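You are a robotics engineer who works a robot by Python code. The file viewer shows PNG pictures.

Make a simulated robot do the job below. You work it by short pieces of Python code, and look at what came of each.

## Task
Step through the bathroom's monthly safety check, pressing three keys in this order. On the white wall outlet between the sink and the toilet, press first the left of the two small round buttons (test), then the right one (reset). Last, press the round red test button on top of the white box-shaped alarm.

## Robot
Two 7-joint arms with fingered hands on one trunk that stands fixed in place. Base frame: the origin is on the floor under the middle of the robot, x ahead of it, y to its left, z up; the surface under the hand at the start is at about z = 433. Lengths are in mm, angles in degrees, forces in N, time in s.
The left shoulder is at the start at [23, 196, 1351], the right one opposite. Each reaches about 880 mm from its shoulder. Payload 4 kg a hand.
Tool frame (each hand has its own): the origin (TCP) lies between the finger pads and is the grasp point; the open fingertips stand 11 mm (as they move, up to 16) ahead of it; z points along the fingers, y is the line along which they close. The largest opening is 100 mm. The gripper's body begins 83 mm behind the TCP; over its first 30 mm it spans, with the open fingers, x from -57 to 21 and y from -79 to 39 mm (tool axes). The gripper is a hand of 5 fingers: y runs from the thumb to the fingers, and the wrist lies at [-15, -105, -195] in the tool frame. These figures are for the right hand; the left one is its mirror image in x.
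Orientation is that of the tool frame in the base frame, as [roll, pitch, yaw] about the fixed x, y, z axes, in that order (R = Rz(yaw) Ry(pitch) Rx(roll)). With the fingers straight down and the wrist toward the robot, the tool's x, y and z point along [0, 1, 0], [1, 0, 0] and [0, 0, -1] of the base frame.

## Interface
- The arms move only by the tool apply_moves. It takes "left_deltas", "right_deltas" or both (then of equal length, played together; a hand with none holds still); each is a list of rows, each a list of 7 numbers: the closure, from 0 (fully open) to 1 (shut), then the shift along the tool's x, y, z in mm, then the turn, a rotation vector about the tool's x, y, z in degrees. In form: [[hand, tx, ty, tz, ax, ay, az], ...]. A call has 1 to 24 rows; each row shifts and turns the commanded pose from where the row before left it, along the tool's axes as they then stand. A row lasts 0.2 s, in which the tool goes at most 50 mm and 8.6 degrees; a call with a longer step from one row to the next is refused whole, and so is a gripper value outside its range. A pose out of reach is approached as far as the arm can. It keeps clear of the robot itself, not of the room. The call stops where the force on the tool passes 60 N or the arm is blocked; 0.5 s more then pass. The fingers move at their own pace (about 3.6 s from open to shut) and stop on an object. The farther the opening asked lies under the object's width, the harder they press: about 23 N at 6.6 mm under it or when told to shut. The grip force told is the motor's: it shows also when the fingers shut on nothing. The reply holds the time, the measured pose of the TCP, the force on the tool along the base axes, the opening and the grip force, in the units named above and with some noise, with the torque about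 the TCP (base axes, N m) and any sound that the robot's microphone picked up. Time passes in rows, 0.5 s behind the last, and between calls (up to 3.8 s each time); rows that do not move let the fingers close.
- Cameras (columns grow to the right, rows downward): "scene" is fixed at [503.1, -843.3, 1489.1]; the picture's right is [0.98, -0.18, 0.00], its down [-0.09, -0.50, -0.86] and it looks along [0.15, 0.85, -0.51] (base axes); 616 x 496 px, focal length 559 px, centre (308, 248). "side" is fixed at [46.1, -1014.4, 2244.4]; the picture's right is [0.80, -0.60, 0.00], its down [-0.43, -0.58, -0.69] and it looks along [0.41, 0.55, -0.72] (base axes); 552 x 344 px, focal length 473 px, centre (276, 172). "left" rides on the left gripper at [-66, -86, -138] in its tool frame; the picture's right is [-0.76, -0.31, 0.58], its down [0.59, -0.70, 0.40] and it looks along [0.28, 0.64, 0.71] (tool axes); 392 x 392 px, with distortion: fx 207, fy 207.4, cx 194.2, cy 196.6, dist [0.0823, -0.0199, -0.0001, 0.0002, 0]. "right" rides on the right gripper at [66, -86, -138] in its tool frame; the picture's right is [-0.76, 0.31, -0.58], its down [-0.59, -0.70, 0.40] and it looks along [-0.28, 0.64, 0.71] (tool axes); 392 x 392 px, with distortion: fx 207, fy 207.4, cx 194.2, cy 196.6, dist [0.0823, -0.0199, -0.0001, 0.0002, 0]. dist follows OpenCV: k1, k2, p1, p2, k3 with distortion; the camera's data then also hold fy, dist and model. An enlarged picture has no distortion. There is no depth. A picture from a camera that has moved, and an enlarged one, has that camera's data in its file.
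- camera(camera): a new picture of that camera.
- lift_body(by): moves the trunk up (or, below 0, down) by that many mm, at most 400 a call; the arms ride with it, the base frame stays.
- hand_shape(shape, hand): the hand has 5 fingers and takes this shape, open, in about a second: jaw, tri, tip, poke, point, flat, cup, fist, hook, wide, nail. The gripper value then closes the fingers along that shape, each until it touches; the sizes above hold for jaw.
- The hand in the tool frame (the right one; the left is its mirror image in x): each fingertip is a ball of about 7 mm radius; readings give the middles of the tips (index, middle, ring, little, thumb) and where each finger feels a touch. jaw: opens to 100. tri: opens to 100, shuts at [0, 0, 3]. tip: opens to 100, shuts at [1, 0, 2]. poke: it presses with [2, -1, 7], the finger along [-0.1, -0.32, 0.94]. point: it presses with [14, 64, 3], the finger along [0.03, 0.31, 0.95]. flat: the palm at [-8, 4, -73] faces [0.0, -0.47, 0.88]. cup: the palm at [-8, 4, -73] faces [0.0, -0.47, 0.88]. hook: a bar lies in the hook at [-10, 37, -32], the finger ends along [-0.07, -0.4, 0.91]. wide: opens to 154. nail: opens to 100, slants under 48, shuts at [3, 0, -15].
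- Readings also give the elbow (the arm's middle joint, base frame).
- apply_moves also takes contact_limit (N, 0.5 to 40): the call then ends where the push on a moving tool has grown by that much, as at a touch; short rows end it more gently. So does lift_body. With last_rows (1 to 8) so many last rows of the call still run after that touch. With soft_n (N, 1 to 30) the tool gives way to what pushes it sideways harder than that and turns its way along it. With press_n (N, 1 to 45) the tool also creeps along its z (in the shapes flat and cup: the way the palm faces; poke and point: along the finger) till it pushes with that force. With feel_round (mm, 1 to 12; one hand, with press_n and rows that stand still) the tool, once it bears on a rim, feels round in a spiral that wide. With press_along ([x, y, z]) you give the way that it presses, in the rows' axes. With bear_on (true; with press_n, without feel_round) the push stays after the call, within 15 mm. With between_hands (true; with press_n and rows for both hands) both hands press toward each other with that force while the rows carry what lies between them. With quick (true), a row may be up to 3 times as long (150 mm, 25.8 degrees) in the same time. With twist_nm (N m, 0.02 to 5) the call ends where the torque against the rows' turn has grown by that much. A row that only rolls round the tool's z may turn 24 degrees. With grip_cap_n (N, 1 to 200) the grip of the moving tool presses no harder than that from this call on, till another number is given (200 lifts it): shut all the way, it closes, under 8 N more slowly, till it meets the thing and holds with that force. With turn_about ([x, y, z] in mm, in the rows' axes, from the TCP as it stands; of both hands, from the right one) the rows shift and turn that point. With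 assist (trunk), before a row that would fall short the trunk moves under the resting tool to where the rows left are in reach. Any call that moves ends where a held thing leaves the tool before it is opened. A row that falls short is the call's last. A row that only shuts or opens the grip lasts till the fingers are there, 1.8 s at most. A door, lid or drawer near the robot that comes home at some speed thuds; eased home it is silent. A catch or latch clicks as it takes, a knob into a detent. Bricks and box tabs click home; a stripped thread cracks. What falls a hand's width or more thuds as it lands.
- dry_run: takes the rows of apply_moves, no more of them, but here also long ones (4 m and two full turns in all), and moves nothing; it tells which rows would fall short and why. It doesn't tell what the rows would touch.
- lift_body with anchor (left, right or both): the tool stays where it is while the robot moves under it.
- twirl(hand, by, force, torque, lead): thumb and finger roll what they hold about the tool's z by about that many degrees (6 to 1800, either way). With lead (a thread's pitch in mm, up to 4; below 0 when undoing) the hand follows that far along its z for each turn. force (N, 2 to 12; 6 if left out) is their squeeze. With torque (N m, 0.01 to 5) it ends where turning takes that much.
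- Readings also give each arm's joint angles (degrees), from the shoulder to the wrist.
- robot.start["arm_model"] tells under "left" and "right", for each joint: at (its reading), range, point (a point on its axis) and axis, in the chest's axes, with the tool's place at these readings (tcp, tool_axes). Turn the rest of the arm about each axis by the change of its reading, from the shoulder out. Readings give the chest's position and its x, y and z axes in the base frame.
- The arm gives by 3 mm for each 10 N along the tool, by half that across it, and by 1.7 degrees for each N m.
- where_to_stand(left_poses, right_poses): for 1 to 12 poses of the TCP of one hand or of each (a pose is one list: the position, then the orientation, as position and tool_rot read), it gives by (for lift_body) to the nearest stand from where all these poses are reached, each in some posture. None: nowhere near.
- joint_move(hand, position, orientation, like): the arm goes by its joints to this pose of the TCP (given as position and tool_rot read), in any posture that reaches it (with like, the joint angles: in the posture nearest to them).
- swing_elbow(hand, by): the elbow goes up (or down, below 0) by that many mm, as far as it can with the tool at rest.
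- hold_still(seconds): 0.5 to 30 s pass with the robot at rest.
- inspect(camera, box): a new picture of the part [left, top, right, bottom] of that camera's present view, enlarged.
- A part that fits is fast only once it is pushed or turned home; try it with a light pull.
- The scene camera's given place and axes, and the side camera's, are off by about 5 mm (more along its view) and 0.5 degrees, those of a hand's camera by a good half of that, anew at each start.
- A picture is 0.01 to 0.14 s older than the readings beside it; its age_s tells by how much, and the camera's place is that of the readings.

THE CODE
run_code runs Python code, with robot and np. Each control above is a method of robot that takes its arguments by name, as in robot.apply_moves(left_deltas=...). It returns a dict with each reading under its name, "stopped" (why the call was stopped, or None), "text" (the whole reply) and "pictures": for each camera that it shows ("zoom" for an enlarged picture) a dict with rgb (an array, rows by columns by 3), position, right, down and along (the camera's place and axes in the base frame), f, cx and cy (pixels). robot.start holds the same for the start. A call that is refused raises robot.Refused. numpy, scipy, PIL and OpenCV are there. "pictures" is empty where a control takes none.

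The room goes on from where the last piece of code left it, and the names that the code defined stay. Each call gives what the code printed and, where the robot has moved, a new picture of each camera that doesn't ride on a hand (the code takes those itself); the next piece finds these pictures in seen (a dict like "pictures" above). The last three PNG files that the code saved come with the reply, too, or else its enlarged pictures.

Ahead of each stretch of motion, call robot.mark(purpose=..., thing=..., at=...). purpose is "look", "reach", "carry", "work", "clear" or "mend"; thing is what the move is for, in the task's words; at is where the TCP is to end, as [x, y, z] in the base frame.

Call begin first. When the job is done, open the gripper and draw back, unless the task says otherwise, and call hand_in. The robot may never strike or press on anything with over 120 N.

Request:
begin()

```text
The code runs in /workdir/runs/start0.
clock: 0.0
left_position: [619.0, 59.2, 1237.4]
left_tool_rot: [179.9, -0.1, 90.0]
left_ft_force: [0.4, 0.3, -0.3]
left_wrist_torque: [-0.01, -0.02, -0.01]
left_gripper_width: 99.9
left_gripper_force: 0.0
left_shape: jaw
left_fingertips: [[-6.0, 55.2, -0.2], [11.4, 56.9, 3.9], [27.3, 57.6, 0.4], [42.5, 53.0, -21.5], [-0.6, -57.7, 2.7]]
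left_joint angles: [66.9, 13.5, -38.4, 86.7, 28.5, -102.3, 37.2]
left_elbow: [341.9, 257.1, 1234.6]
right_position: [441.4, -353.3, 1288.3]
right_tool_rot: [-180.0, 0.2, 90.0]
right_ft_force: [0.2, 0.6, 1.2]
right_wrist_torque: [0.0, 0.01, -0.02]
right_gripper_width: 100.0
right_gripper_force: 0.1
right_shape: jaw
right_fingertips: [[6.0, 55.0, 0.6], [-10.7, 57.7, 3.4], [-27.7, 57.4, 0.2], [-43.2, 53.2, -21.5], [0.9, -58.7, 2.9]]
right_joint angles: [53.7, 72.0, -22.6, 119.1, 72.2, -93.9, 34.4]
right_elbow: [133.1, -519.2, 1304.6]
trunk travel left (down, up): [-548.0, 199.0]
chest position: [-9.9, -3.9, 1354.5]
chest axes: [[1.0, -0.0003, -0.0019], [0.0003, 1.0, 0.0032], [0.0019, -0.0032, 1.0]]
at 0 s; pictures: scene, side
```

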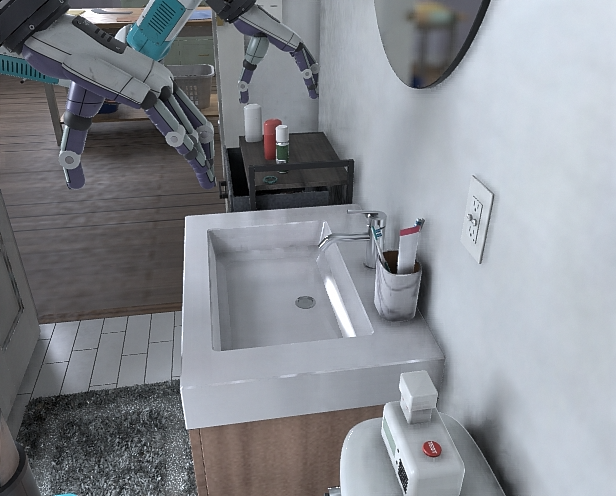

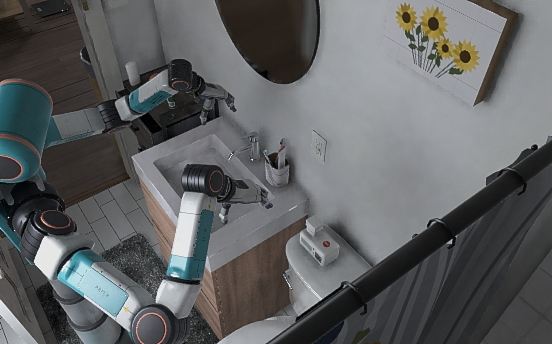

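```python
from PIL import Image
print(robot.start.keys())
for k,v in robot.start['pictures'].items():
    print(k,{a:b for a,b in v.items() if a!='rgb'})
print(robot.start['arm_model'])
Z={}
def zoom(cam,box,name):
    r=robot.inspect(camera=cam,box=box)
    p=r['pictures']['zoom']
    Z[name]=p
    Image.fromarray(np.asarray(p['rgb']).astype(np.uint8)).save(name+'.png')
    print(name,np.asarray(p['rgb']).shape,{a:b for a,b in p.items() if a!='rgb'})
    return p
zoom('scene',[430,170,530,270],'sc_out')
zoom('side',[295,122,343,170],'sd_out')
zoom('scene',[365,365,495,495],'sc_al')
```

```text
dict_keys(['stopped', 'text', 'clock', 'left_position', 'left_tool_rot', 'left_ft_force', 'left_wrist_torque', 'left_gripper_width', 'left_gripper_force', 'left_shape', 'left_fingertips', 'left_joint angles', 'left_elbow', 'right_position', 'right_tool_rot', 'right_ft_force', 'right_wrist_torque', 'right_gripper_width', 'right_gripper_force', 'right_shape', 'right_fingertips', 'right_joint angles', 'right_elbow', 'trunk travel left (down, up)', 'chest position', 'chest axes', 'pictures', 'arm_model'])
scene {'position': array([ 503.1, -843.3, 1489.1]), 'right': array([ 0.9838, -0.1791,  0.    ]), 'down': array([-0.0911, -0.5001, -0.8612]), 'along': array([ 0.1543,  0.8472, -0.5083]), 'f': 559.3, 'cx': 308.0, 'cy': 248.0, 'age_s': 0.059}
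right {'position': array([ 354.3, -287.1, 1425.9]), 'right': array([ 0.3084, -0.7557,  0.5778]), 'down': array([-0.703 , -0.5903, -0.3968]), 'along': array([ 0.641 , -0.2839, -0.7132]), 'f': 207.0, 'cx': 194.2, 'cy': 196.6, 'fy': 207.4, 'dist': array([ 0.0823, -0.0199, -0.0001,  0.0002,  0.    ]), 'model': 'radial', 'age_s': 0.024}
left {'position': array([ 533.7,   -7.5, 1375.5]), 'right': array([-0.3062, -0.7565, -0.5779]), 'down': array([-0.7025,  0.5892, -0.3992]), 'along': array([ 0.6425,  0.2838, -0.7119]), 'f': 207.0, 'cx': 194.2, 'cy': 196.6, 'fy': 207.4, 'dist': array([ 0.0823, -0.0199, -0.0001,  0.0002,  0.    ]), 'model': 'radial', 'age_s': 0.044}
side {'position': array([   46.1, -1014.4,  2244.4]), 'right': array([ 0.8023, -0.5969,  0.    ]), 'down': array([-0.4323, -0.5812, -0.6894]), 'along': array([ 0.4115,  0.5532, -0.7243]), 'f': 472.6, 'cx': 276.0, 'cy': 172.0, 'age_s': 0.052}
{'left': {'at': [66.86, 13.45, -38.35, 86.66, 28.53, -102.28, 37.19], 'range': [[-66.0, 170.0], [-23.0, 147.0], [-147.0, 147.0], [2.0, 144.0], [-164.0, 164.0], [-115.0, 115.0], [-172.0, 172.0]], 'point': [[32.3, 129.6, -3.7], [32.3, 200.5, -3.9], [124.0, 224.4, -44.2], [351.6, 261.6, -117.9], [428.4, 210.2, -66.3], [535.6, 83.8, 71.3], [568.5, 83.6, 27.2]], 'axis': [[0.0, -1.0, 0.0032], [0.4012, 0.0029, 0.916], [-0.8908, -0.2313, 0.391], [-0.0819, -0.7648, -0.6391], [-0.4979, 0.5869, -0.6385], [-0.4843, -0.7989, -0.3566], [-0.597, 0.0038, 0.8022]], 'slides': [False, False, False, False, False, False, False], 'tcp': [639.7, 67.9, -124.2], 'tool_axes': [[-0.0007, 1.0, -0.0053], [1.0, 0.0007, -0.006], [-0.006, -0.0053, -1.0]]}, 'right': {'at': [53.65, 71.98, -22.63, 119.06, 72.23, -93.95, 34.35], 'range': [[-66.0, 170.0], [-23.0, 147.0], [-147.0, 147.0], [2.0, 144.0], [-164.0, 164.0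], [-115.0, 115.0], [-172.0, 172.0]], 'point': [[32.3, -120.9, -2.9], [32.3, -191.8, -2.6], [57.8, -289.8, -21.4], [143.0, -514.7, -49.5], [224.9, -480.7, 8.2], [358.4, -358.4, 125.0], [391.2, -358.7, 80.8]], 'axis': [[0.0, -1.0, 0.0032], [-0.6, -0.0026, -0.8], [0.2475, -0.9515, -0.1826], [-0.4713, -0.2829, 0.8354], [0.6198, 0.5677, 0.5419], [0.4537, -0.8226, 0.3427], [0.5961, -0.0057, -0.8029]], 'slides': [False, False, False, False, False, False, False], 'tcp': [462.2, -344.8, -70.8], 'tool_axes': [[-0.0008, 1.0, -0.0077], [1.0, 0.0008, -0.0071], [-0.0071, -0.0077, -0.9999]]}}
sc_out (496, 616, 3) {'position': array([ 503.1, -843.3, 1489.1]), 'right': array([ 0.9838, -0.1791,  0.    ]), 'down': array([-0.0911, -0.5001, -0.8612]), 'along': array([ 0.1543,  0.8472, -0.5083]), 'f': 2774.3, 'cx': -545.1, 'cy': 386.9, 'age_s': 0.059}
sd_out (344, 552, 3) {'position': array([   46.1, -1014.4,  2244.4]), 'right': array([ 0.8023, -0.5969,  0.    ]), 'down': array([-0.4323, -0.5812, -0.6894]), 'along': array([ 0.4115,  0.5532, -0.7243]), 'f': 3386.7, 'cx': -32.2, 'cy': 358.3, 'age_s': 0.052}
sc_al (496, 616, 3) {'position': array([ 503.1, -843.3, 1489.1]), 'right': array([ 0.9838, -0.1791,  0.    ]), 'down': array([-0.0911, -0.5001, -0.8612]), 'along': array([ 0.1543,  0.8472, -0.5083]), 'f': 2134.1, 'cx': -157.5, 'cy': -446.4, 'age_s': 0.059}
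at 0 s; pictures: sc_out.png, sd_out.png, sc_al.png
```

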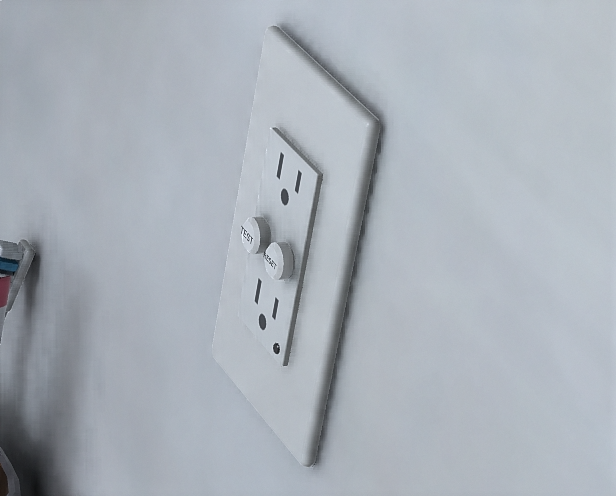

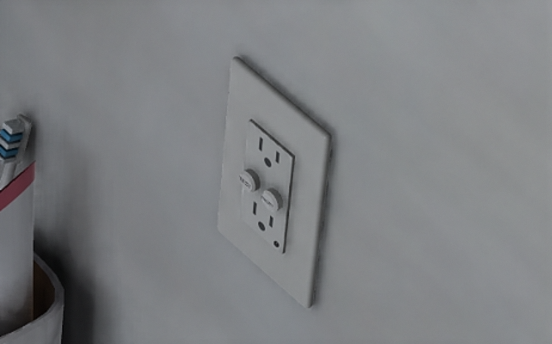

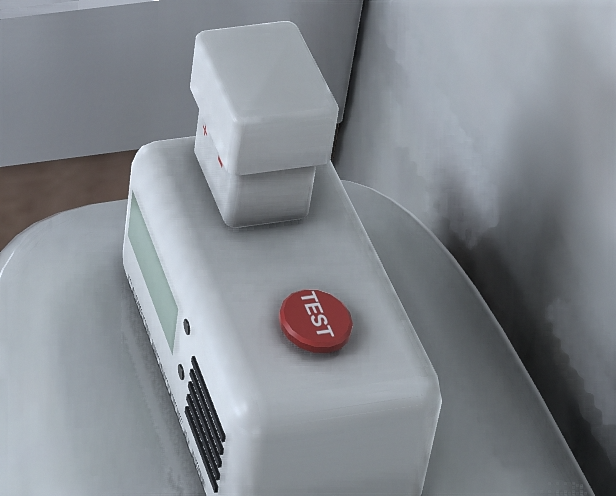

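```python
zoom('side',[285,205,355,275],'sd_al')
for c in ['right','left']:
    r=robot.camera(camera=c)
    p=r['pictures'][c]; Z[c+'0']=p
    Image.fromarray(np.asarray(p['rgb']).astype(np.uint8)).resize((784,784),Image.LANCZOS).save(c+'0.png')
```

```text
sd_al (344, 552, 3) {'position': array([   46.1, -1014.4,  2244.4]), 'right': array([ 0.8023, -0.5969,  0.    ]), 'down': array([-0.4323, -0.5812, -0.6894]), 'along': array([ 0.4115,  0.5532, -0.7243]), 'f': 2322.3, 'cx': 59.8, 'cy': -162.2, 'age_s': 0.052}
at 0 s; pictures: sd_al.png, right0.png, left0.png
```

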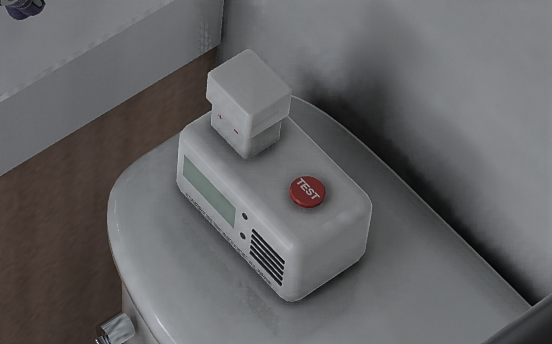

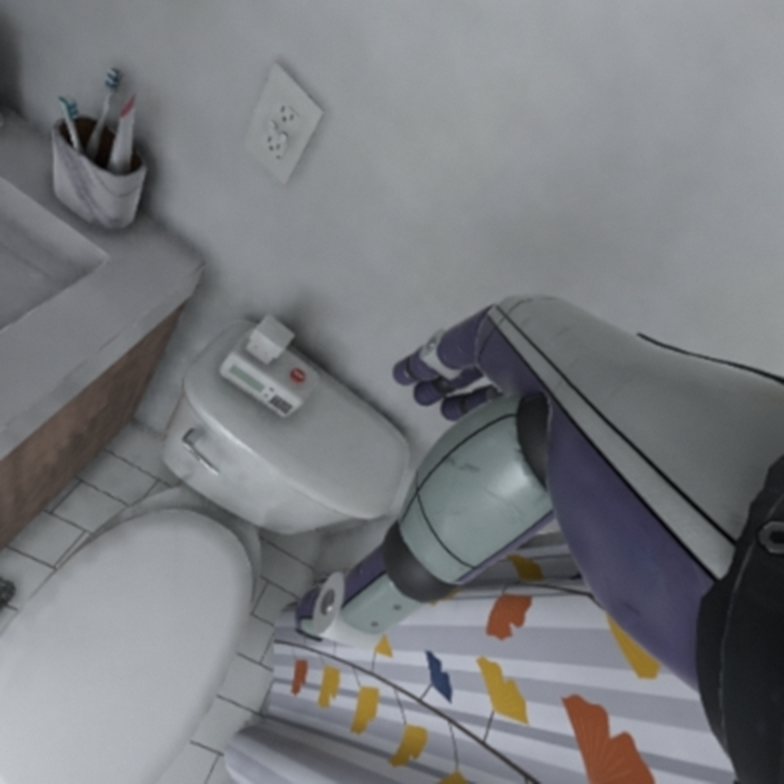

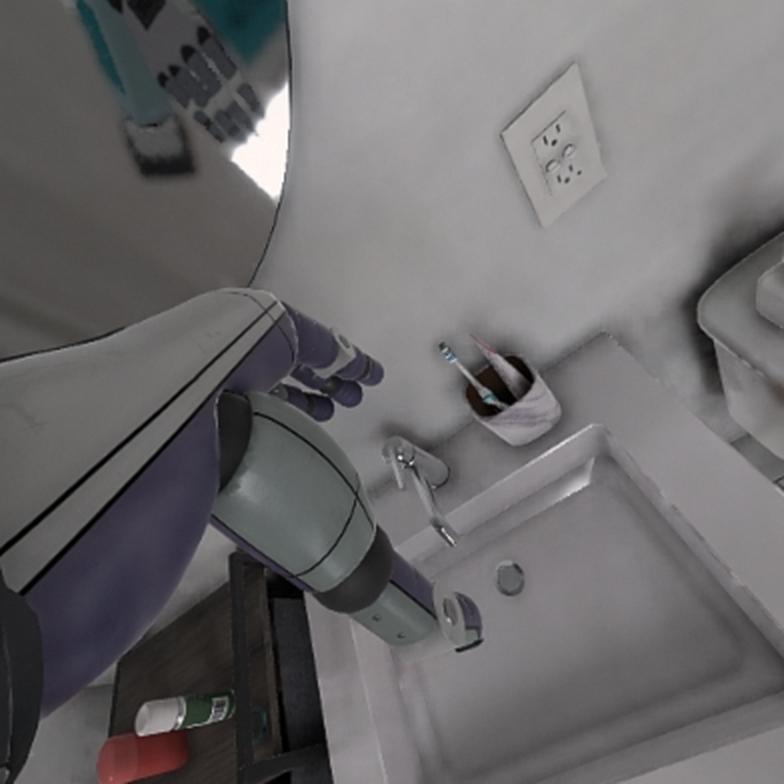

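```python
zoom('right',[108,28,174,94],'r_out')
zoom('left',[243,40,313,110],'l_out')
zoom('right',[102,150,168,216],'r_al')
```

```text
r_out (392, 392, 3) {'position': array([ 354.3, -287.1, 1425.9]), 'right': array([ 0.3084, -0.7557,  0.5778]), 'down': array([-0.703 , -0.5903, -0.3968]), 'along': array([ 0.641 , -0.2839, -0.7132]), 'f': 1261.2, 'cx': 510.1, 'cy': 990.3, 'age_s': 0.024}
l_out (392, 392, 3) {'position': array([ 533.7,   -7.5, 1375.5]), 'right': array([-0.3062, -0.7565, -0.5779]), 'down': array([-0.7025,  0.5892, -0.3992]), 'along': array([ 0.6425,  0.2838, -0.7119]), 'f': 1193.8, 'cx': -270.3, 'cy': 869.5, 'age_s': 0.044}
r_al (392, 392, 3) {'position': array([ 354.3, -287.1, 1425.9]), 'right': array([ 0.3084, -0.7557,  0.5778]), 'down': array([-0.703 , -0.5903, -0.3968]), 'along': array([ 0.641 , -0.2839, -0.7132]), 'f': 1237.5, 'cx': 545.4, 'cy': 276.3, 'age_s': 0.024}
at 0 s; pictures: r_out.png, l_out.png, r_al.png
```

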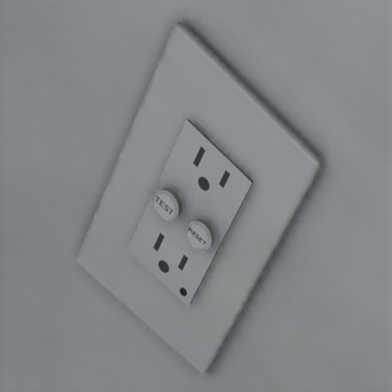

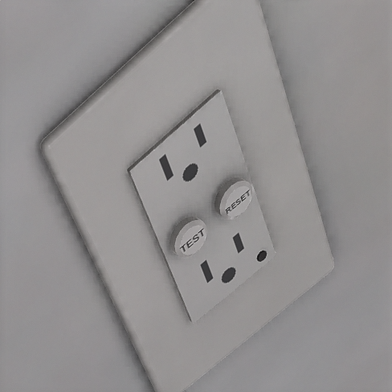

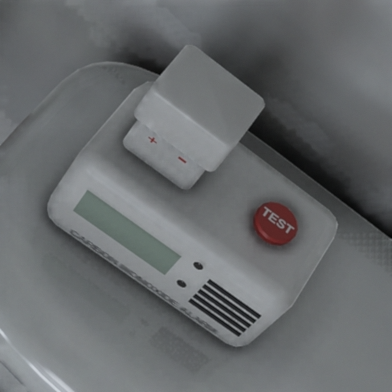

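```python
def ray(p,u,v):
    d=np.array(p['along'])+np.array(p['right'])*(u-p['cx'])/p['f']+np.array(p['down'])*(v-p['cy'])/p.get('fy',p['f'])
    return np.array(p['position'],float),d/np.linalg.norm(d)
def proj(p,X):
    q=np.array(X)-np.array(p['position']); z=q@p['along']
    return np.array([p['cx']+p['f']*(q@p['right'])/z,p['cy']+p.get('fy',p['f'])*(q@p['down'])/z])
def tri(obs,verbose=True,name=''):
    X=None
    for it in range(2):
        A=np.zeros((3,3));b=np.zeros(3)
        for n,(u,v) in obs.items():
            o,d=ray(Z[n],u,v)
            w=1.
            if X is not None:
                s=np.hypot(5,0.0087*np.linalg.norm(X-o))*(1 if n[0]=='s' else .55); w=1/s**2
            M=w*(np.eye(3)-np.outer(d,d));A+=M;b+=M@o
        X=np.linalg.solve(A,b)
    if verbose:
        res={}
        for n,(u,v) in obs.items():
            o,d=ray(Z[n],u,v); res[n]=np.round(o+d*((X-o)@d)-X,1).tolist()
        print(name,np.round(X,1),res)
    return X
T=tri({'sc_out':(249,236),'sd_out':(246,181),'r_out':(164.5,205.5),'l_out':(192,240)},name='test')
Rr=tri({'sc_out':(272,262),'sd_out':(269,201),'r_out':(197.5,236.5),'l_out':(238,201)},name='reset')
g1=tri({'sc_out':(284.5,197),'sd_out':(268,162),'r_out':(204,184),'l_out':(190.5,172.5)},name='gnd up')
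g2=tri({'sc_out':(262.5,322),'sd_out':(261.5,226),'r_out':(163.5,266),'l_out':(228.5,274.5)},name='gnd low')
led=tri({'sc_out':(276.5,348.5),'sd_out':(276,244),'r_out':(183,292),'l_out':(261.5,256)},name='led')
c1=tri({'sc_out':(272,127),'sd_out':(250,120),'r_out':(187,120),'l_out':(129,171)},name='inner TL')
c2=tri({'sc_out':(318,174),'sd_out':(293,156),'r_out':(251,182),'l_out':(220,91)},name='inner TR')
A=tri({'sc_al':(316,317),'sd_al':(308,189),'r_al':(277,221)},name='alarm')
b1=tri({'sc_al':(238,120),'sd_al':(251,113),'r_al':(223,152)},name='batt near corner')
b2=tri({'sc_al':(335,107),'sd_al':(290,90),'r_al':(264,99)},name='batt wall near corner')
b3=tri({'sc_al':(293,22),'sd_al':(248,50),'r_al':(190,45)},name='batt wall far corner')
```

```text
test [ 882.5 -132.2 1093.2] {'sc_out': [0.7, -1.4, -1.9], 'sd_out': [-3.2, 8.6, 4.4], 'r_out': [0.4, -0.4, 0.5], 'l_out': [-0.2, 0.0, -0.3]}
reset [ 882.4 -149.3 1093.1] {'sc_out': [0.6, -1.5, -2.0], 'sd_out': [-3.0, 8.3, 4.2], 'r_out': [0.4, -0.3, 0.5], 'l_out': [-0.2, 0.0, -0.3]}
gnd up [ 887.8 -141.  1110.1] {'sc_out': [0.5, -1.1, -1.6], 'sd_out': [-3.3, 8.4, 4.2], 'r_out': [0.4, -0.5, 0.5], 'l_out': [-0.2, 0.1, -0.4]}
gnd low [ 887.4 -140.8 1067.4] {'sc_out': [0.4, -1.7, -2.4], 'sd_out': [-3.5, 8.2, 3.7], 'r_out': [0.4, -0.3, 0.5], 'l_out': [-0.2, 0.0, -0.3]}
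led [ 887.2 -152.6 1064.3] {'sc_out': [0.3, -1.6, -2.2], 'sd_out': [-3.6, 8.3, 3.6], 'r_out': [0.4, -0.4, 0.5], 'l_out': [-0.2, 0.1, -0.2]}
inner TL [ 888.5 -124.7 1125.5] {'sc_out': [0.7, -1.0, -1.2], 'sd_out': [-3.2, 8.2, 4.2], 'r_out': [0.4, -0.6, 0.5], 'l_out': [-0.2, 0.1, -0.4]}
inner TR [ 888.2 -157.  1125.4] {'sc_out': [0.8, -1.2, -1.4], 'sd_out': [-2.8, 8.3, 4.3], 'r_out': [0.3, -0.4, 0.4], 'l_out': [-0.2, 0.0, -0.3]}
alarm [ 770.7 -351.8  859.1] {'sc_al': [-3.6, -3.3, -4.0], 'sd_al': [-3.6, 7.8, 1.9], 'r_al': [1.1, 0.2, 0.8]}
batt near corner [ 749.8 -304.3  909.6] {'sc_al': [-0.3, -1.7, -1.7], 'sd_al': [0.0, 8.2, 4.4], 'r_al': [0.1, -0.2, 0.1]}
batt wall near corner [ 789.1 -305.1  914. ] {'sc_al': [-2.8, -2.9, -4.1], 'sd_al': [-4.5, 7.3, 1.4], 'r_al': [1.0, 0.1, 0.8]}
batt wall far corner [ 788.8 -259.4  913. ] {'sc_al': [-1.6, -2.5, -3.3], 'sd_al': [-4.7, 7.9, 1.9], 'r_al': [0.7, -0.0, 0.6]}
at 0 s; pictures: none, as the robot has not moved
```

```python
from scipy.spatial.transform import Rotation as Rot
import cv2
Z['scene']=robot.start['pictures']['scene'];Z['side']=robot.start['pictures']['side']
def und(p,u,v):
    K=np.array([[p['f'],0,p['cx']],[0,p['fy'],p['cy']],[0,0,1]])
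    return tuple(cv2.undistortPoints(np.array([[[u,v]]],float),K,np.array(p['dist']),P=K)[0,0])
tri({'scene':(444,358),'side':(308,198),'right0':und(Z['right0'],102,132),'left0':und(Z['left0'],304,166)},name='sink wall corner')
tri({'scene':(420,220),'right0':und(Z['right0'],56,36),'left0':und(Z['left0'],221,172)},name='toothbrush')
tri({'scene':(348,211),'left0':und(Z['left0'],201,244)},name='faucet lever')
def Rtool(tilt,yaw=0):
    R0=np.array([[0,1,0],[1,0,0],[0,0,-1.]])
    return Rot.from_euler('z',yaw,degrees=True).as_matrix()@Rot.from_euler('y',-tilt,degrees=True).as_matrix()@R0
tipP=np.array([14,64,3.]); fdir=np.array([.03,.31,.95])
def pose_for(X,R,tp=tipP):
    return list(np.round(X-R@tp,1))+list(np.round(Rot.from_matrix(R).as_euler('xyz',degrees=True),1))
for tilt in (45,55,65):
    R=Rtool(tilt); print(tilt,'finger',np.round(R@fdir,2),'wrist',np.round(T+R@(np.array([-15,-105,-195])-tipP)))
    print(robot.where_to_stand(right_poses=[pose_for(T+[8,0,0],R),pose_for(Rr+[8,0,0],R)])['text'])
for tilt in (-15,-5,5):
    R=Rtool(tilt); print(tilt,'finger',np.round(R@fdir,2),'wrist',np.round(A+R@(np.array([-15,-105,-195])-tipP)))
    print(robot.where_to_stand(right_poses=[pose_for(A+[0,0,-8],R),pose_for(A+[0,0,60],R),pose_for(T+[8,0,0],Rtool(55))])['text'])
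```

```text
sink wall corner [ 883.  -122.5  805.9] {'scene': [1.3, -5.0, -4.5], 'side': [-5.4, 12.5, 4.7], 'right0': [0.3, 0.9, 0.5], 'left0': [-0.1, -0.6, 0.1]}
toothbrush [883.8  53.3 995.1] {'scene': [-0.1, -2.0, -3.6], 'right0': [-2.5, 2.0, -1.4], 'left0': [1.6, -1.1, 1.3]}
faucet lever [779.8 197.2 947.7] {'scene': [0.0, 0.0, 0.0], 'left0': [-0.0, -0.0, -0.0]}
45 finger [ 0.89  0.03 -0.45] wrist [ 623. -161. 1114.]
by: -400.0
55 finger [ 0.96  0.03 -0.29] wrist [ 623. -161. 1068.]
by: -400.0
65 finger [ 0.99  0.03 -0.12] wrist [ 632. -161. 1024.]
by: -500.0
-15 finger [ 0.05  0.03 -1.  ] wrist [ 659. -381. 1094.]
by: -400.0
-5 finger [ 0.23  0.03 -0.97] wrist [ 620. -381. 1071.]
by: -400.0
5 finger [ 0.39  0.03 -0.92] wrist [ 585. -381. 1042.]
by: -400.0
at 0 s; pictures: scene, side
```

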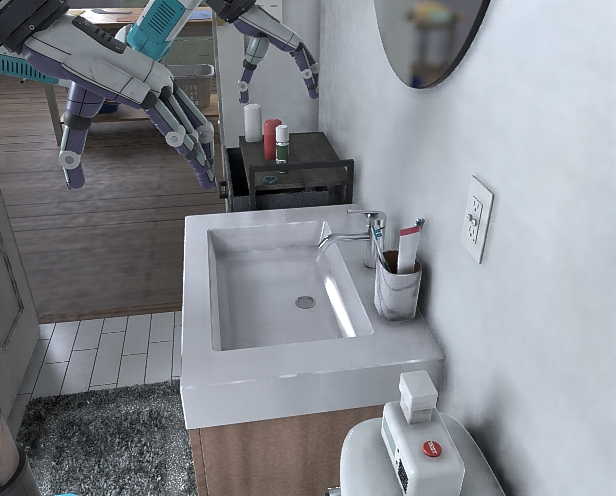

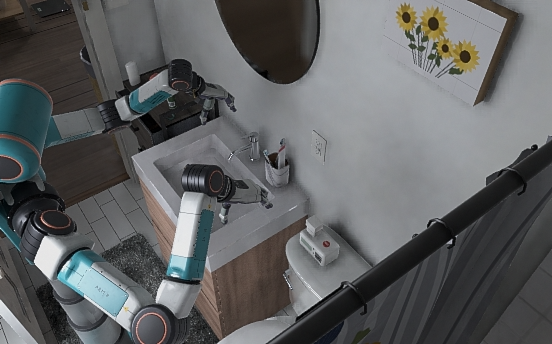

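```python
S=robot.start
def cur(r,h='right'):
    return np.array(r[h+'_position'],float),Rot.from_euler('xyz',r[h+'_tool_rot'],degrees=True).as_matrix()
def rows_from(p0,R0,poses,g=0.):
    rows=[]
    for p,R in poses:
        rows.append([g]+list(map(float,R0.T@(p-p0)))+list(map(float,Rot.from_matrix(R0.T@R).as_rotvec(degrees=True))))
        p0,R0=p,R
    return rows
p0,R0=cur(S)
for tilt,yaw in ((45,0),(45,10),(55,5),(35,5)):
    R=Rtool(tilt,yaw)
    rows=rows_from(p0,R0,[(T+[d,0,0]-R@tipP,R) for d in (-100,-50,-20,8)])
    print(tilt,yaw,robot.dry_run(right_deltas=rows)['text'],'\n')
for tilt,yaw in ((0,0),(10,-10),(20,-10)):
    R=Rtool(tilt,yaw)
    rows=rows_from(p0,R0,[(A+[0,0,d]-R@tipP,R) for d in (200,100,50,-8)])
    print(tilt,yaw,robot.dry_run(right_deltas=rows)['text'],'\n')
```

```text
45 0 every row is in reach
right fingertips at the last pose, as now bent (base frame): [[884.0, -138.0, 1087.0], [888.0, -155.0, 1086.0], [885.0, -172.0, 1089.0], [867.0, -187.0, 1101.0], [806.0, -144.0, 1005.0]] 

45 10 every row is in reach
right fingertips at the last pose, as now bent (base frame): [[885.0, -139.0, 1087.0], [892.0, -155.0, 1086.0], [892.0, -172.0, 1088.0], [878.0, -190.0, 1100.0], [809.0, -158.0, 1005.0]] 

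55 5 right hand would fall short: row 4 (row 4: the arm is stretched; short by 15.0 mm and 0.0 degrees; the last pose is in reach with the trunk moved by -150.0 mm; with assist the robot looks for a place from which the rows are in reach)
right fingertips at the last pose, as now bent (base frame): [[885.0, -138.0, 1086.0], [891.0, -155.0, 1085.0], [889.0, -172.0, 1087.0], [871.0, -189.0, 1096.0], [823.0, -150.0, 992.0]] 

35 5 every row is in reach
right fingertips at the last pose, as now bent (base frame): [[884.0, -138.0, 1089.0], [889.0, -155.0, 1086.0], [888.0, -172.0, 1090.0], [874.0, -188.0, 1105.0], [794.0, -152.0, 1021.0]] 

0 0 right hand would fall short: row 4 (row 4: the arm is stretched; short by 39.0 mm and 0.0 degrees; the last pose is in reach with the trunk moved by -150.0 mm; with assist the robot looks for a place from which the rows are in reach)
right fingertips at the last pose, as now bent (base frame): [[763.0, -357.0, 852.0], [765.0, -374.0, 848.0], [765.0, -391.0, 852.0], [761.0, -406.0, 873.0], [650.0, -363.0, 850.0]] 

10 -10 every row is in reach
right fingertips at the last pose, as now bent (base frame): [[761.0, -355.0, 851.0], [761.0, -373.0, 847.0], [757.0, -389.0, 851.0], [747.0, -403.0, 871.0], [651.0, -342.0, 828.0]] 

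20 -10 every row is in reach
right fingertips at the last pose, as now bent (base frame): [[761.0, -355.0, 849.0], [762.0, -373.0, 846.0], [757.0, -389.0, 850.0], [744.0, -402.0, 868.0], [657.0, -343.0, 808.0]]
at 0 s; pictures: scene, side
```

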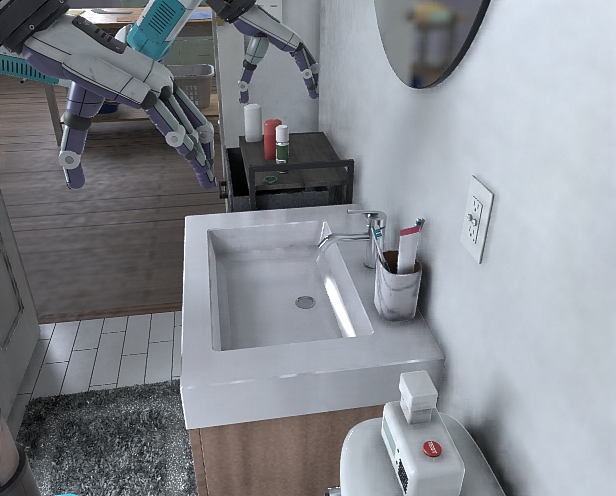

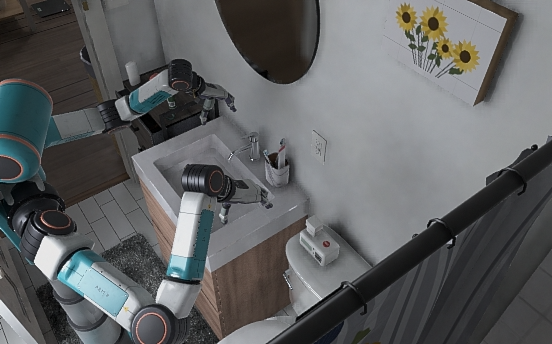

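```python
robot.mark(purpose='reach',thing='left (test) button of the wall outlet',at=[441,-353,1088])
r=robot.hand_shape(shape='point',hand='right')
print(r['right_fingertips'],r['right_gripper_width'])
r=robot.lift_body(by=-200)
print(r['text'])
def cam(c,name):
    rr=robot.camera(camera=c); p=rr['pictures'][c]; Z[name]=p
    im=Image.fromarray(np.asarray(p['rgb']).astype(np.uint8))
    im.resize((im.width*2,im.height*2),Image.LANCZOS).save(name+'.png'); return rr
cam('right','right1');
```

```text
[[14.3, 64.7, -5.2], [-10.4, -18.3, -40.9], [-23.8, -19.9, -43.4], [-36.7, -18.2, -47.9], [19.0, 32.8, -25.5]] 0.1
clock: 4.6
left_position: [618.0, 60.8, 1039.2]
left_tool_rot: [179.7, -0.1, 90.3]
left_ft_force: [0.5, 0.9, 0.1]
left_wrist_torque: [-0.03, 0.01, 0.02]
left_gripper_width: 99.9
left_gripper_force: 0.1
left_shape: jaw
left_fingertips: [[-6.0, 55.2, -0.2], [11.4, 56.9, 3.9], [27.3, 57.6, 0.4], [42.5, 53.0, -21.5], [-0.6, -57.7, 2.7]]
left_joint angles: [64.8, 7.8, -28.6, 93.3, 18.4, -109.6, 30.8]
left_elbow: [354.3, 233.5, 998.5]
right_position: [440.9, -352.7, 1089.6]
right_tool_rot: [179.8, 0.1, 90.2]
right_ft_force: [0.6, -0.5, 0.5]
right_wrist_torque: [-0.04, -0.01, 0.0]
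right_gripper_width: 92.6
right_gripper_force: 0.2
right_shape: point
right_fingertips: [[14.2, 62.1, -3.6], [-10.1, -19.0, -44.7], [-23.2, -22.7, -49.5], [-33.2, -20.0, -55.4], [17.6, 30.0, -25.5]]
right_joint angles: [51.1, 75.0, -14.8, 123.4, 74.7, -94.1, 35.9]
right_elbow: [138.3, -522.9, 1102.4]
trunk travel left (down, up): [-348.0, 399.0]
chest position: [16.4, -4.0, 1155.6]
chest axes: [[0.997, 0.002, -0.0779], [-0.0018, 1.0, 0.0036], [0.0779, -0.0034, 0.997]]
at 5 s; pictures: scene, side, right1.png
```

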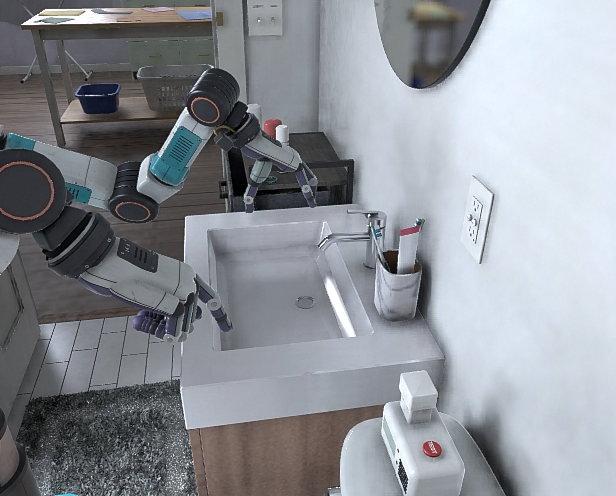

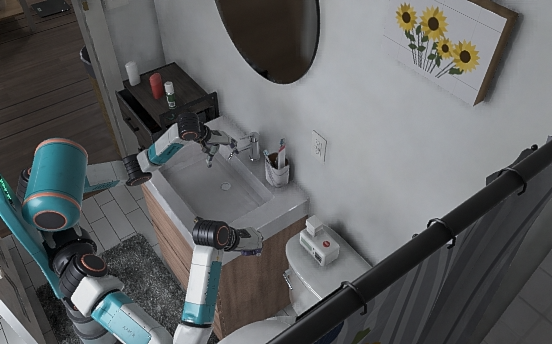

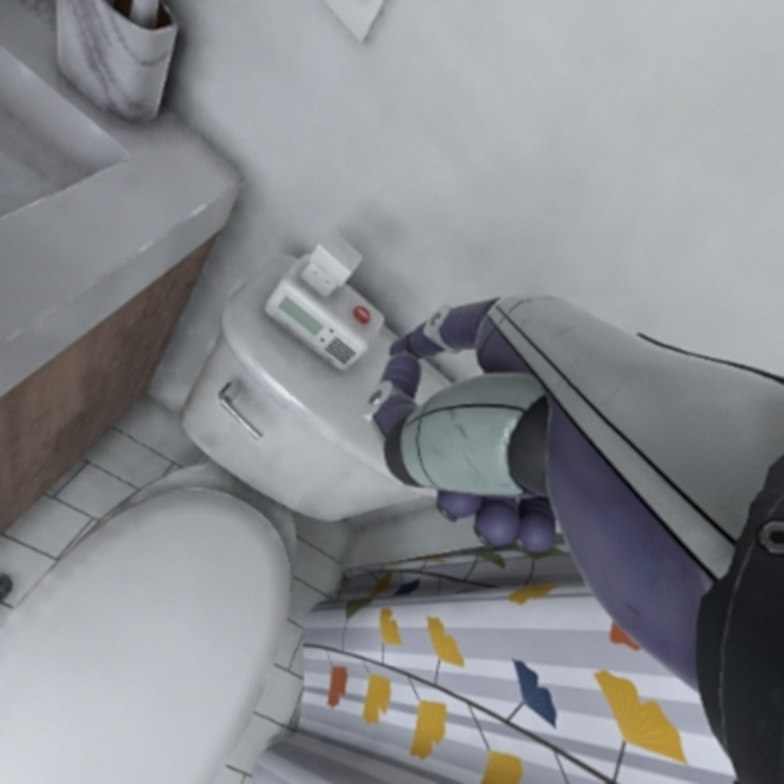

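```python
zoom('right',[128,116,198,186],'r_al1')
cam('left','left1')
tipC=np.array(r['right_fingertips'][0])
def smooth_path(p0,R0,pts,R1,n,tp):
    # Bezier of the fingertip through control points, eased
    P=[p0+R0@tp]+[np.array(q,float) for q in pts]
    from math import comb
    k=len(P)-1
    rv=Rot.from_matrix(R0.T@R1).as_rotvec()
    out=[]
    for i in range(1,n+1):
        t=i/n; s=t*t*(3-2*t)
        X=sum(comb(k,j)*s**j*(1-s)**(k-j)*P[j] for j in range(k+1))
        R=R0@Rot.from_rotvec(rv*s).as_matrix()
        out.append((X-R@tp,R))
    return out
Rw=Rtool(55,0)
p0,R0=cur(r)
path=smooth_path(p0,R0,[T+[-200,-20,0],T+[-37,0,0]],Rw,18,tipC)
rows=rows_from(p0,R0,path)
print(np.round([np.linalg.norm(x[1:4]) for x in rows],1),np.round([np.linalg.norm(x[4:]) for x in rows],1))
print(robot.dry_run(right_deltas=rows_from(p0,R0,path+[(T+[5,0,0]-Rw@tipC,Rw),(T+[15,0,0]-Rw@tipC,Rw),(T+[30,0,0]-Rw@tipC,Rw)]))['text'])
for p,R in path[::3]+path[-1:]:
    print(np.round(p+R@tipC),'wrist',np.round(p+R@[-15,-105,-195]),'cam',np.round(p+R@[66,-86,-138]))
print(Z['left1']['position'])
```

```text
r_al1 (392, 392, 3) {'position': array([ 353.7, -285.6, 1225.8]), 'right': array([ 0.3074, -0.7552,  0.5789]), 'down': array([-0.7   , -0.5916, -0.4   ]), 'along': array([ 0.6445, -0.2822, -0.7106]), 'f': 1168.5, 'cx': 370.5, 'cy': 450.0, 'age_s': 0.026}
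[ 4.7 13.2 20.3 26.2 30.6 33.7 35.6 36.4 36.2 35.1 33.4 31.  27.9 24.3
 20.1 15.2  9.7  3.4] [0.5 1.4 2.2 2.9 3.4 3.9 4.2 4.4 4.5 4.5 4.4 4.2 3.9 3.4 2.9 2.2 1.4 0.5]
every row is in reach
right fingertips at the last pose, as now bent (base frame): [[915.0, -132.0, 1088.0], [835.0, -156.0, 1046.0], [830.0, -169.0, 1046.0], [826.0, -180.0, 1051.0], [880.0, -128.0, 1074.0]]
[ 506. -335. 1093.] wrist [ 337. -364. 1283.] cam [ 356. -283. 1226.]
[ 548. -294. 1093.] wrist [ 359. -323. 1263.] cam [ 384. -242. 1208.]
[ 622. -232. 1093.] wrist [ 402. -261. 1221.] cam [ 438. -180. 1173.]
[ 707. -178. 1093.] wrist [ 463. -207. 1166.] cam [ 510. -126. 1128.]
[ 783. -146. 1093.] wrist [ 530. -175. 1112.] cam [ 584.  -94. 1085.]
[ 834. -134. 1093.] wrist [ 581. -163. 1074.] cam [ 638.  -82. 1055.]
[ 846. -132. 1093.] wrist [ 593. -161. 1066.] cam [ 650.  -80. 1049.]
[ 532.6   -4.9 1177. ]
at 5 s; pictures: scene, side, r_al1.png, left1.png
```

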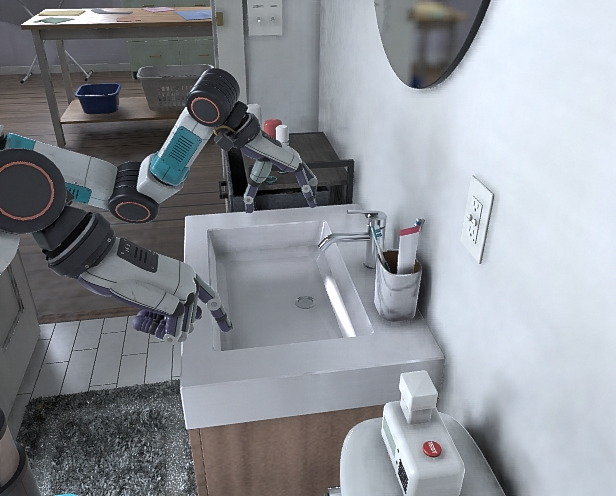

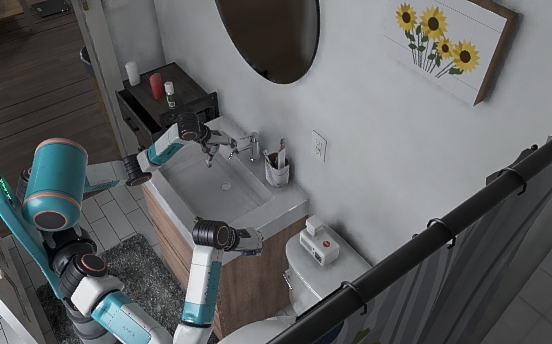

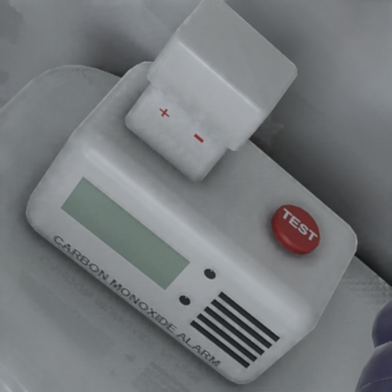

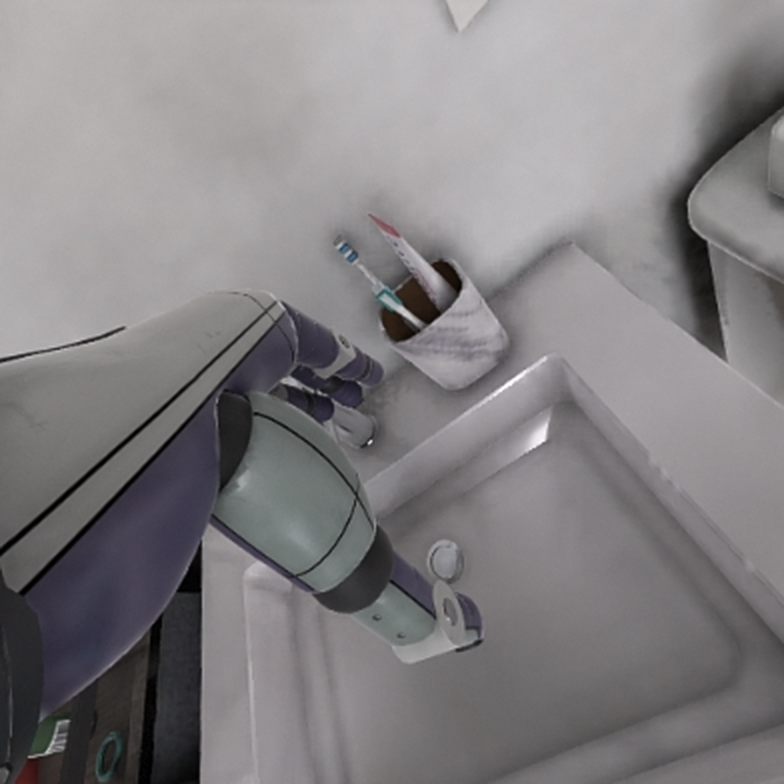

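```python
path=smooth_path(p0,R0,[T+[-200,-20,2],T+[-39,0,3.5]],Rw,17,tipC)
rows=rows_from(p0,R0,path)
robot.mark(purpose='reach',thing='left (test) button of the wall outlet',at=[float(x) for x in path[-1][0]])
r=robot.apply_moves(right_deltas=rows)
def show(r):
    print('\n'.join(l for l in r['text'].split('\n') if not l.startswith('left_')))
    p,R=cur(r); t=p+R@np.array(r['right_fingertips'][0]); print('TIP',np.round(t,1)); return t
show(r)
rr=cam('right','right2')
def projd(p,X):
    q=np.array(X)-p['position']; q=np.array([q@p['right'],q@p['down'],q@p['along']])
    K=np.array([[p['f'],0,p['cx']],[0,p['fy'],p['cy']],[0,0,1]])
    return cv2.projectPoints(q.reshape(1,3),np.zeros(3),np.zeros(3),K,np.array(p['dist']))[0][0,0]
u,v=projd(Z['right2'],T);print(u,v)
u,v=int(u),int(v)
zoom('right',[u-28,v-28,u+42,v+42],'r_out2')
zoom('scene',[410,170,510,270],'sc_out2');
```

```text
clock: 8.9
right_position: [814.2, -145.8, 1038.9]
right_tool_rot: [125.2, 0.3, 89.9]
right_ft_force: [1.1, 0.0, 0.0]
right_wrist_torque: [-0.02, -0.02, -0.02]
right_gripper_width: 92.6
right_gripper_force: 0.0
right_shape: point
right_fingertips: [[14.2, 62.1, -3.6], [-10.1, -19.0, -44.7], [-23.2, -22.7, -49.5], [-33.2, -20.0, -55.4], [17.6, 30.0, -25.5]]
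right_joint angles: [58.9, 19.7, -38.9, 73.5, -18.2, -34.2, 56.8]
right_elbow: [326.0, -294.6, 974.5]
right joints allow a turn about the tool's z of: [130.0, -130.0]
trunk travel left (down, up): [-348.0, 399.0]
chest position: [17.4, -0.0, 1154.7]
chest axes: [[0.9969, 0.0002, -0.0793], [-0.0002, 1.0, 0.0009], [0.0793, -0.0009, 0.9969]]
TIP [ 847.1 -131.4 1091.6]
193.61195646866224 176.13349440431764
r_out2 (392, 392, 3) {'position': array([ 650.1,  -78. , 1046.8]), 'right': array([-0.2958, -0.7552,  0.5849]), 'down': array([-0.0801, -0.5906, -0.803 ]), 'along': array([ 0.9518, -0.2844,  0.1141]), 'f': 1162.1, 'cx': 163.5, 'cy': 271.4, 'age_s': 0.034}
sc_out2 (496, 616, 3) {'position': array([ 503.1, -843.3, 1489.1]), 'right': array([ 0.9838, -0.1791,  0.    ]), 'down': array([-0.0911, -0.5001, -0.8612]), 'along': array([ 0.1543,  0.8472, -0.5083]), 'f': 2774.3, 'cx': -445.9, 'cy': 386.9, 'age_s': 0.069}
at 9 s; pictures: scene, side, right2.png, r_out2.png, sc_out2.png
```

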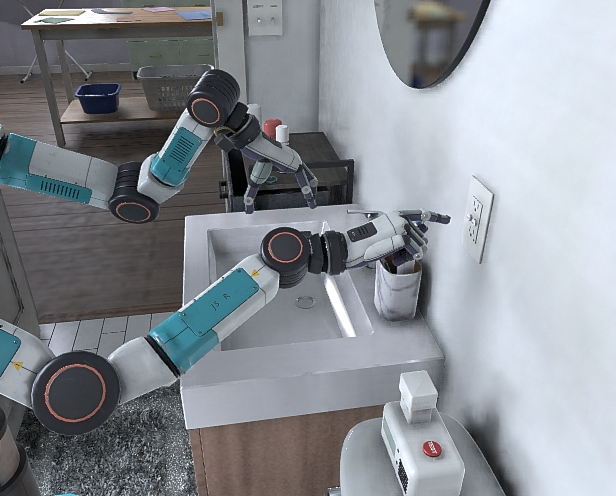

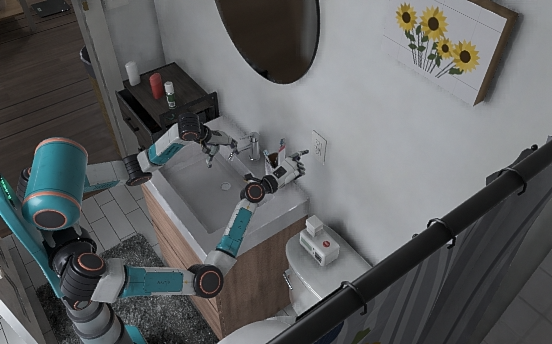

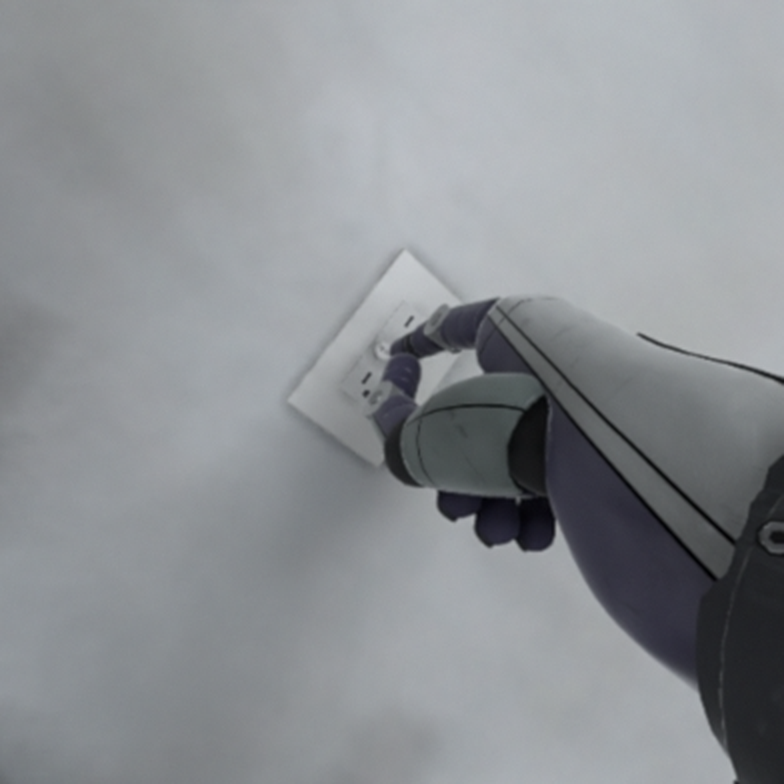

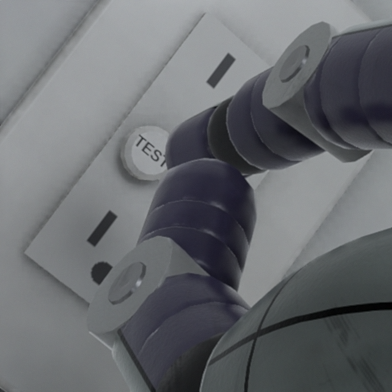

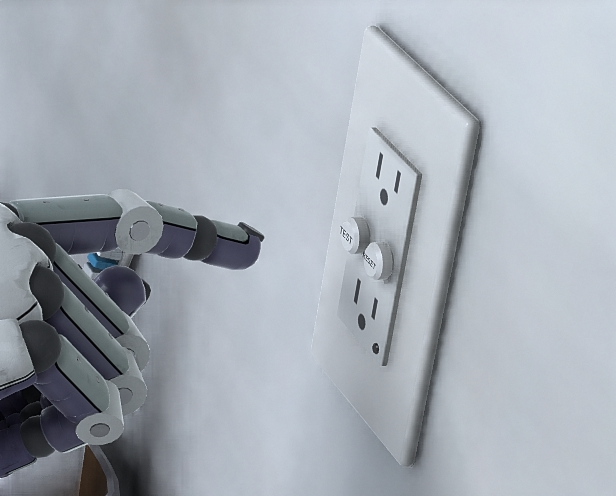

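```python
zoom('side',[287,126,337,172],'sd_out2')
def avgpose(n=6):
    ps=[];Rs=[]
    for i in range(n):
        q=robot.camera(camera='right')
        if 'right_position' not in q: return None
        p,R=cur(q);ps.append(p);Rs.append(R)
    return np.mean(ps,0),Rot.from_matrix(np.array(Rs)).mean().as_matrix(),np.std(ps,0)
print(rr.keys())
p,R=cur(r); tip=p+R@tipC
def overlay(name,pts,s=2):
    P=Z[name]; im=cv2.resize(np.asarray(P['rgb']).astype(np.uint8),None,fx=s,fy=s,interpolation=cv2.INTER_CUBIC)
    im=np.clip(255*(im/255.)**0.7,0,255).astype(np.uint8)
    for X,rad in pts:
        uv=proj(P,X); z=(X-P['position'])@P['along']; print(name,np.round(uv,1),'r',round(rad*P['f']/z,1))
        cv2.circle(im,tuple(int(round(a*s)) for a in uv),int(rad*P['f']/z*s),(0,255,0),1)
        cv2.circle(im,tuple(int(round(a*s)) for a in uv),2,(255,0,0),-1)
    Image.fromarray(im).save('ov_'+name+'.png')
for n in ['r_out2','sc_out2','sd_out2']: overlay(n,[(tip,7),(T,0.5)])
```

```text
sd_out2 (344, 552, 3) {'position': array([   46.1, -1014.4,  2244.4]), 'right': array([ 0.8023, -0.5969,  0.    ]), 'down': array([-0.4323, -0.5812, -0.6894]), 'along': array([ 0.4115,  0.5532, -0.7243]), 'f': 3534.0, 'cx': 6.8, 'cy': 344.0, 'age_s': 0.061}
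dict_keys(['stopped', 'text', 'taken', 'pictures'])
r_out2 [209.8 158.1] r 39.1
r_out2 [160.2 156.8] r 2.4
sc_out2 [235.9 241.2] r 22.6
sc_out2 [345.3 228.5] r 1.6
sd_out2 [253.8 205.5] r 15.0
sd_out2 [313.2 172.9] r 1.1
at 9 s; pictures: ov_r_out2.png, ov_sc_out2.png, ov_sd_out2.png
```

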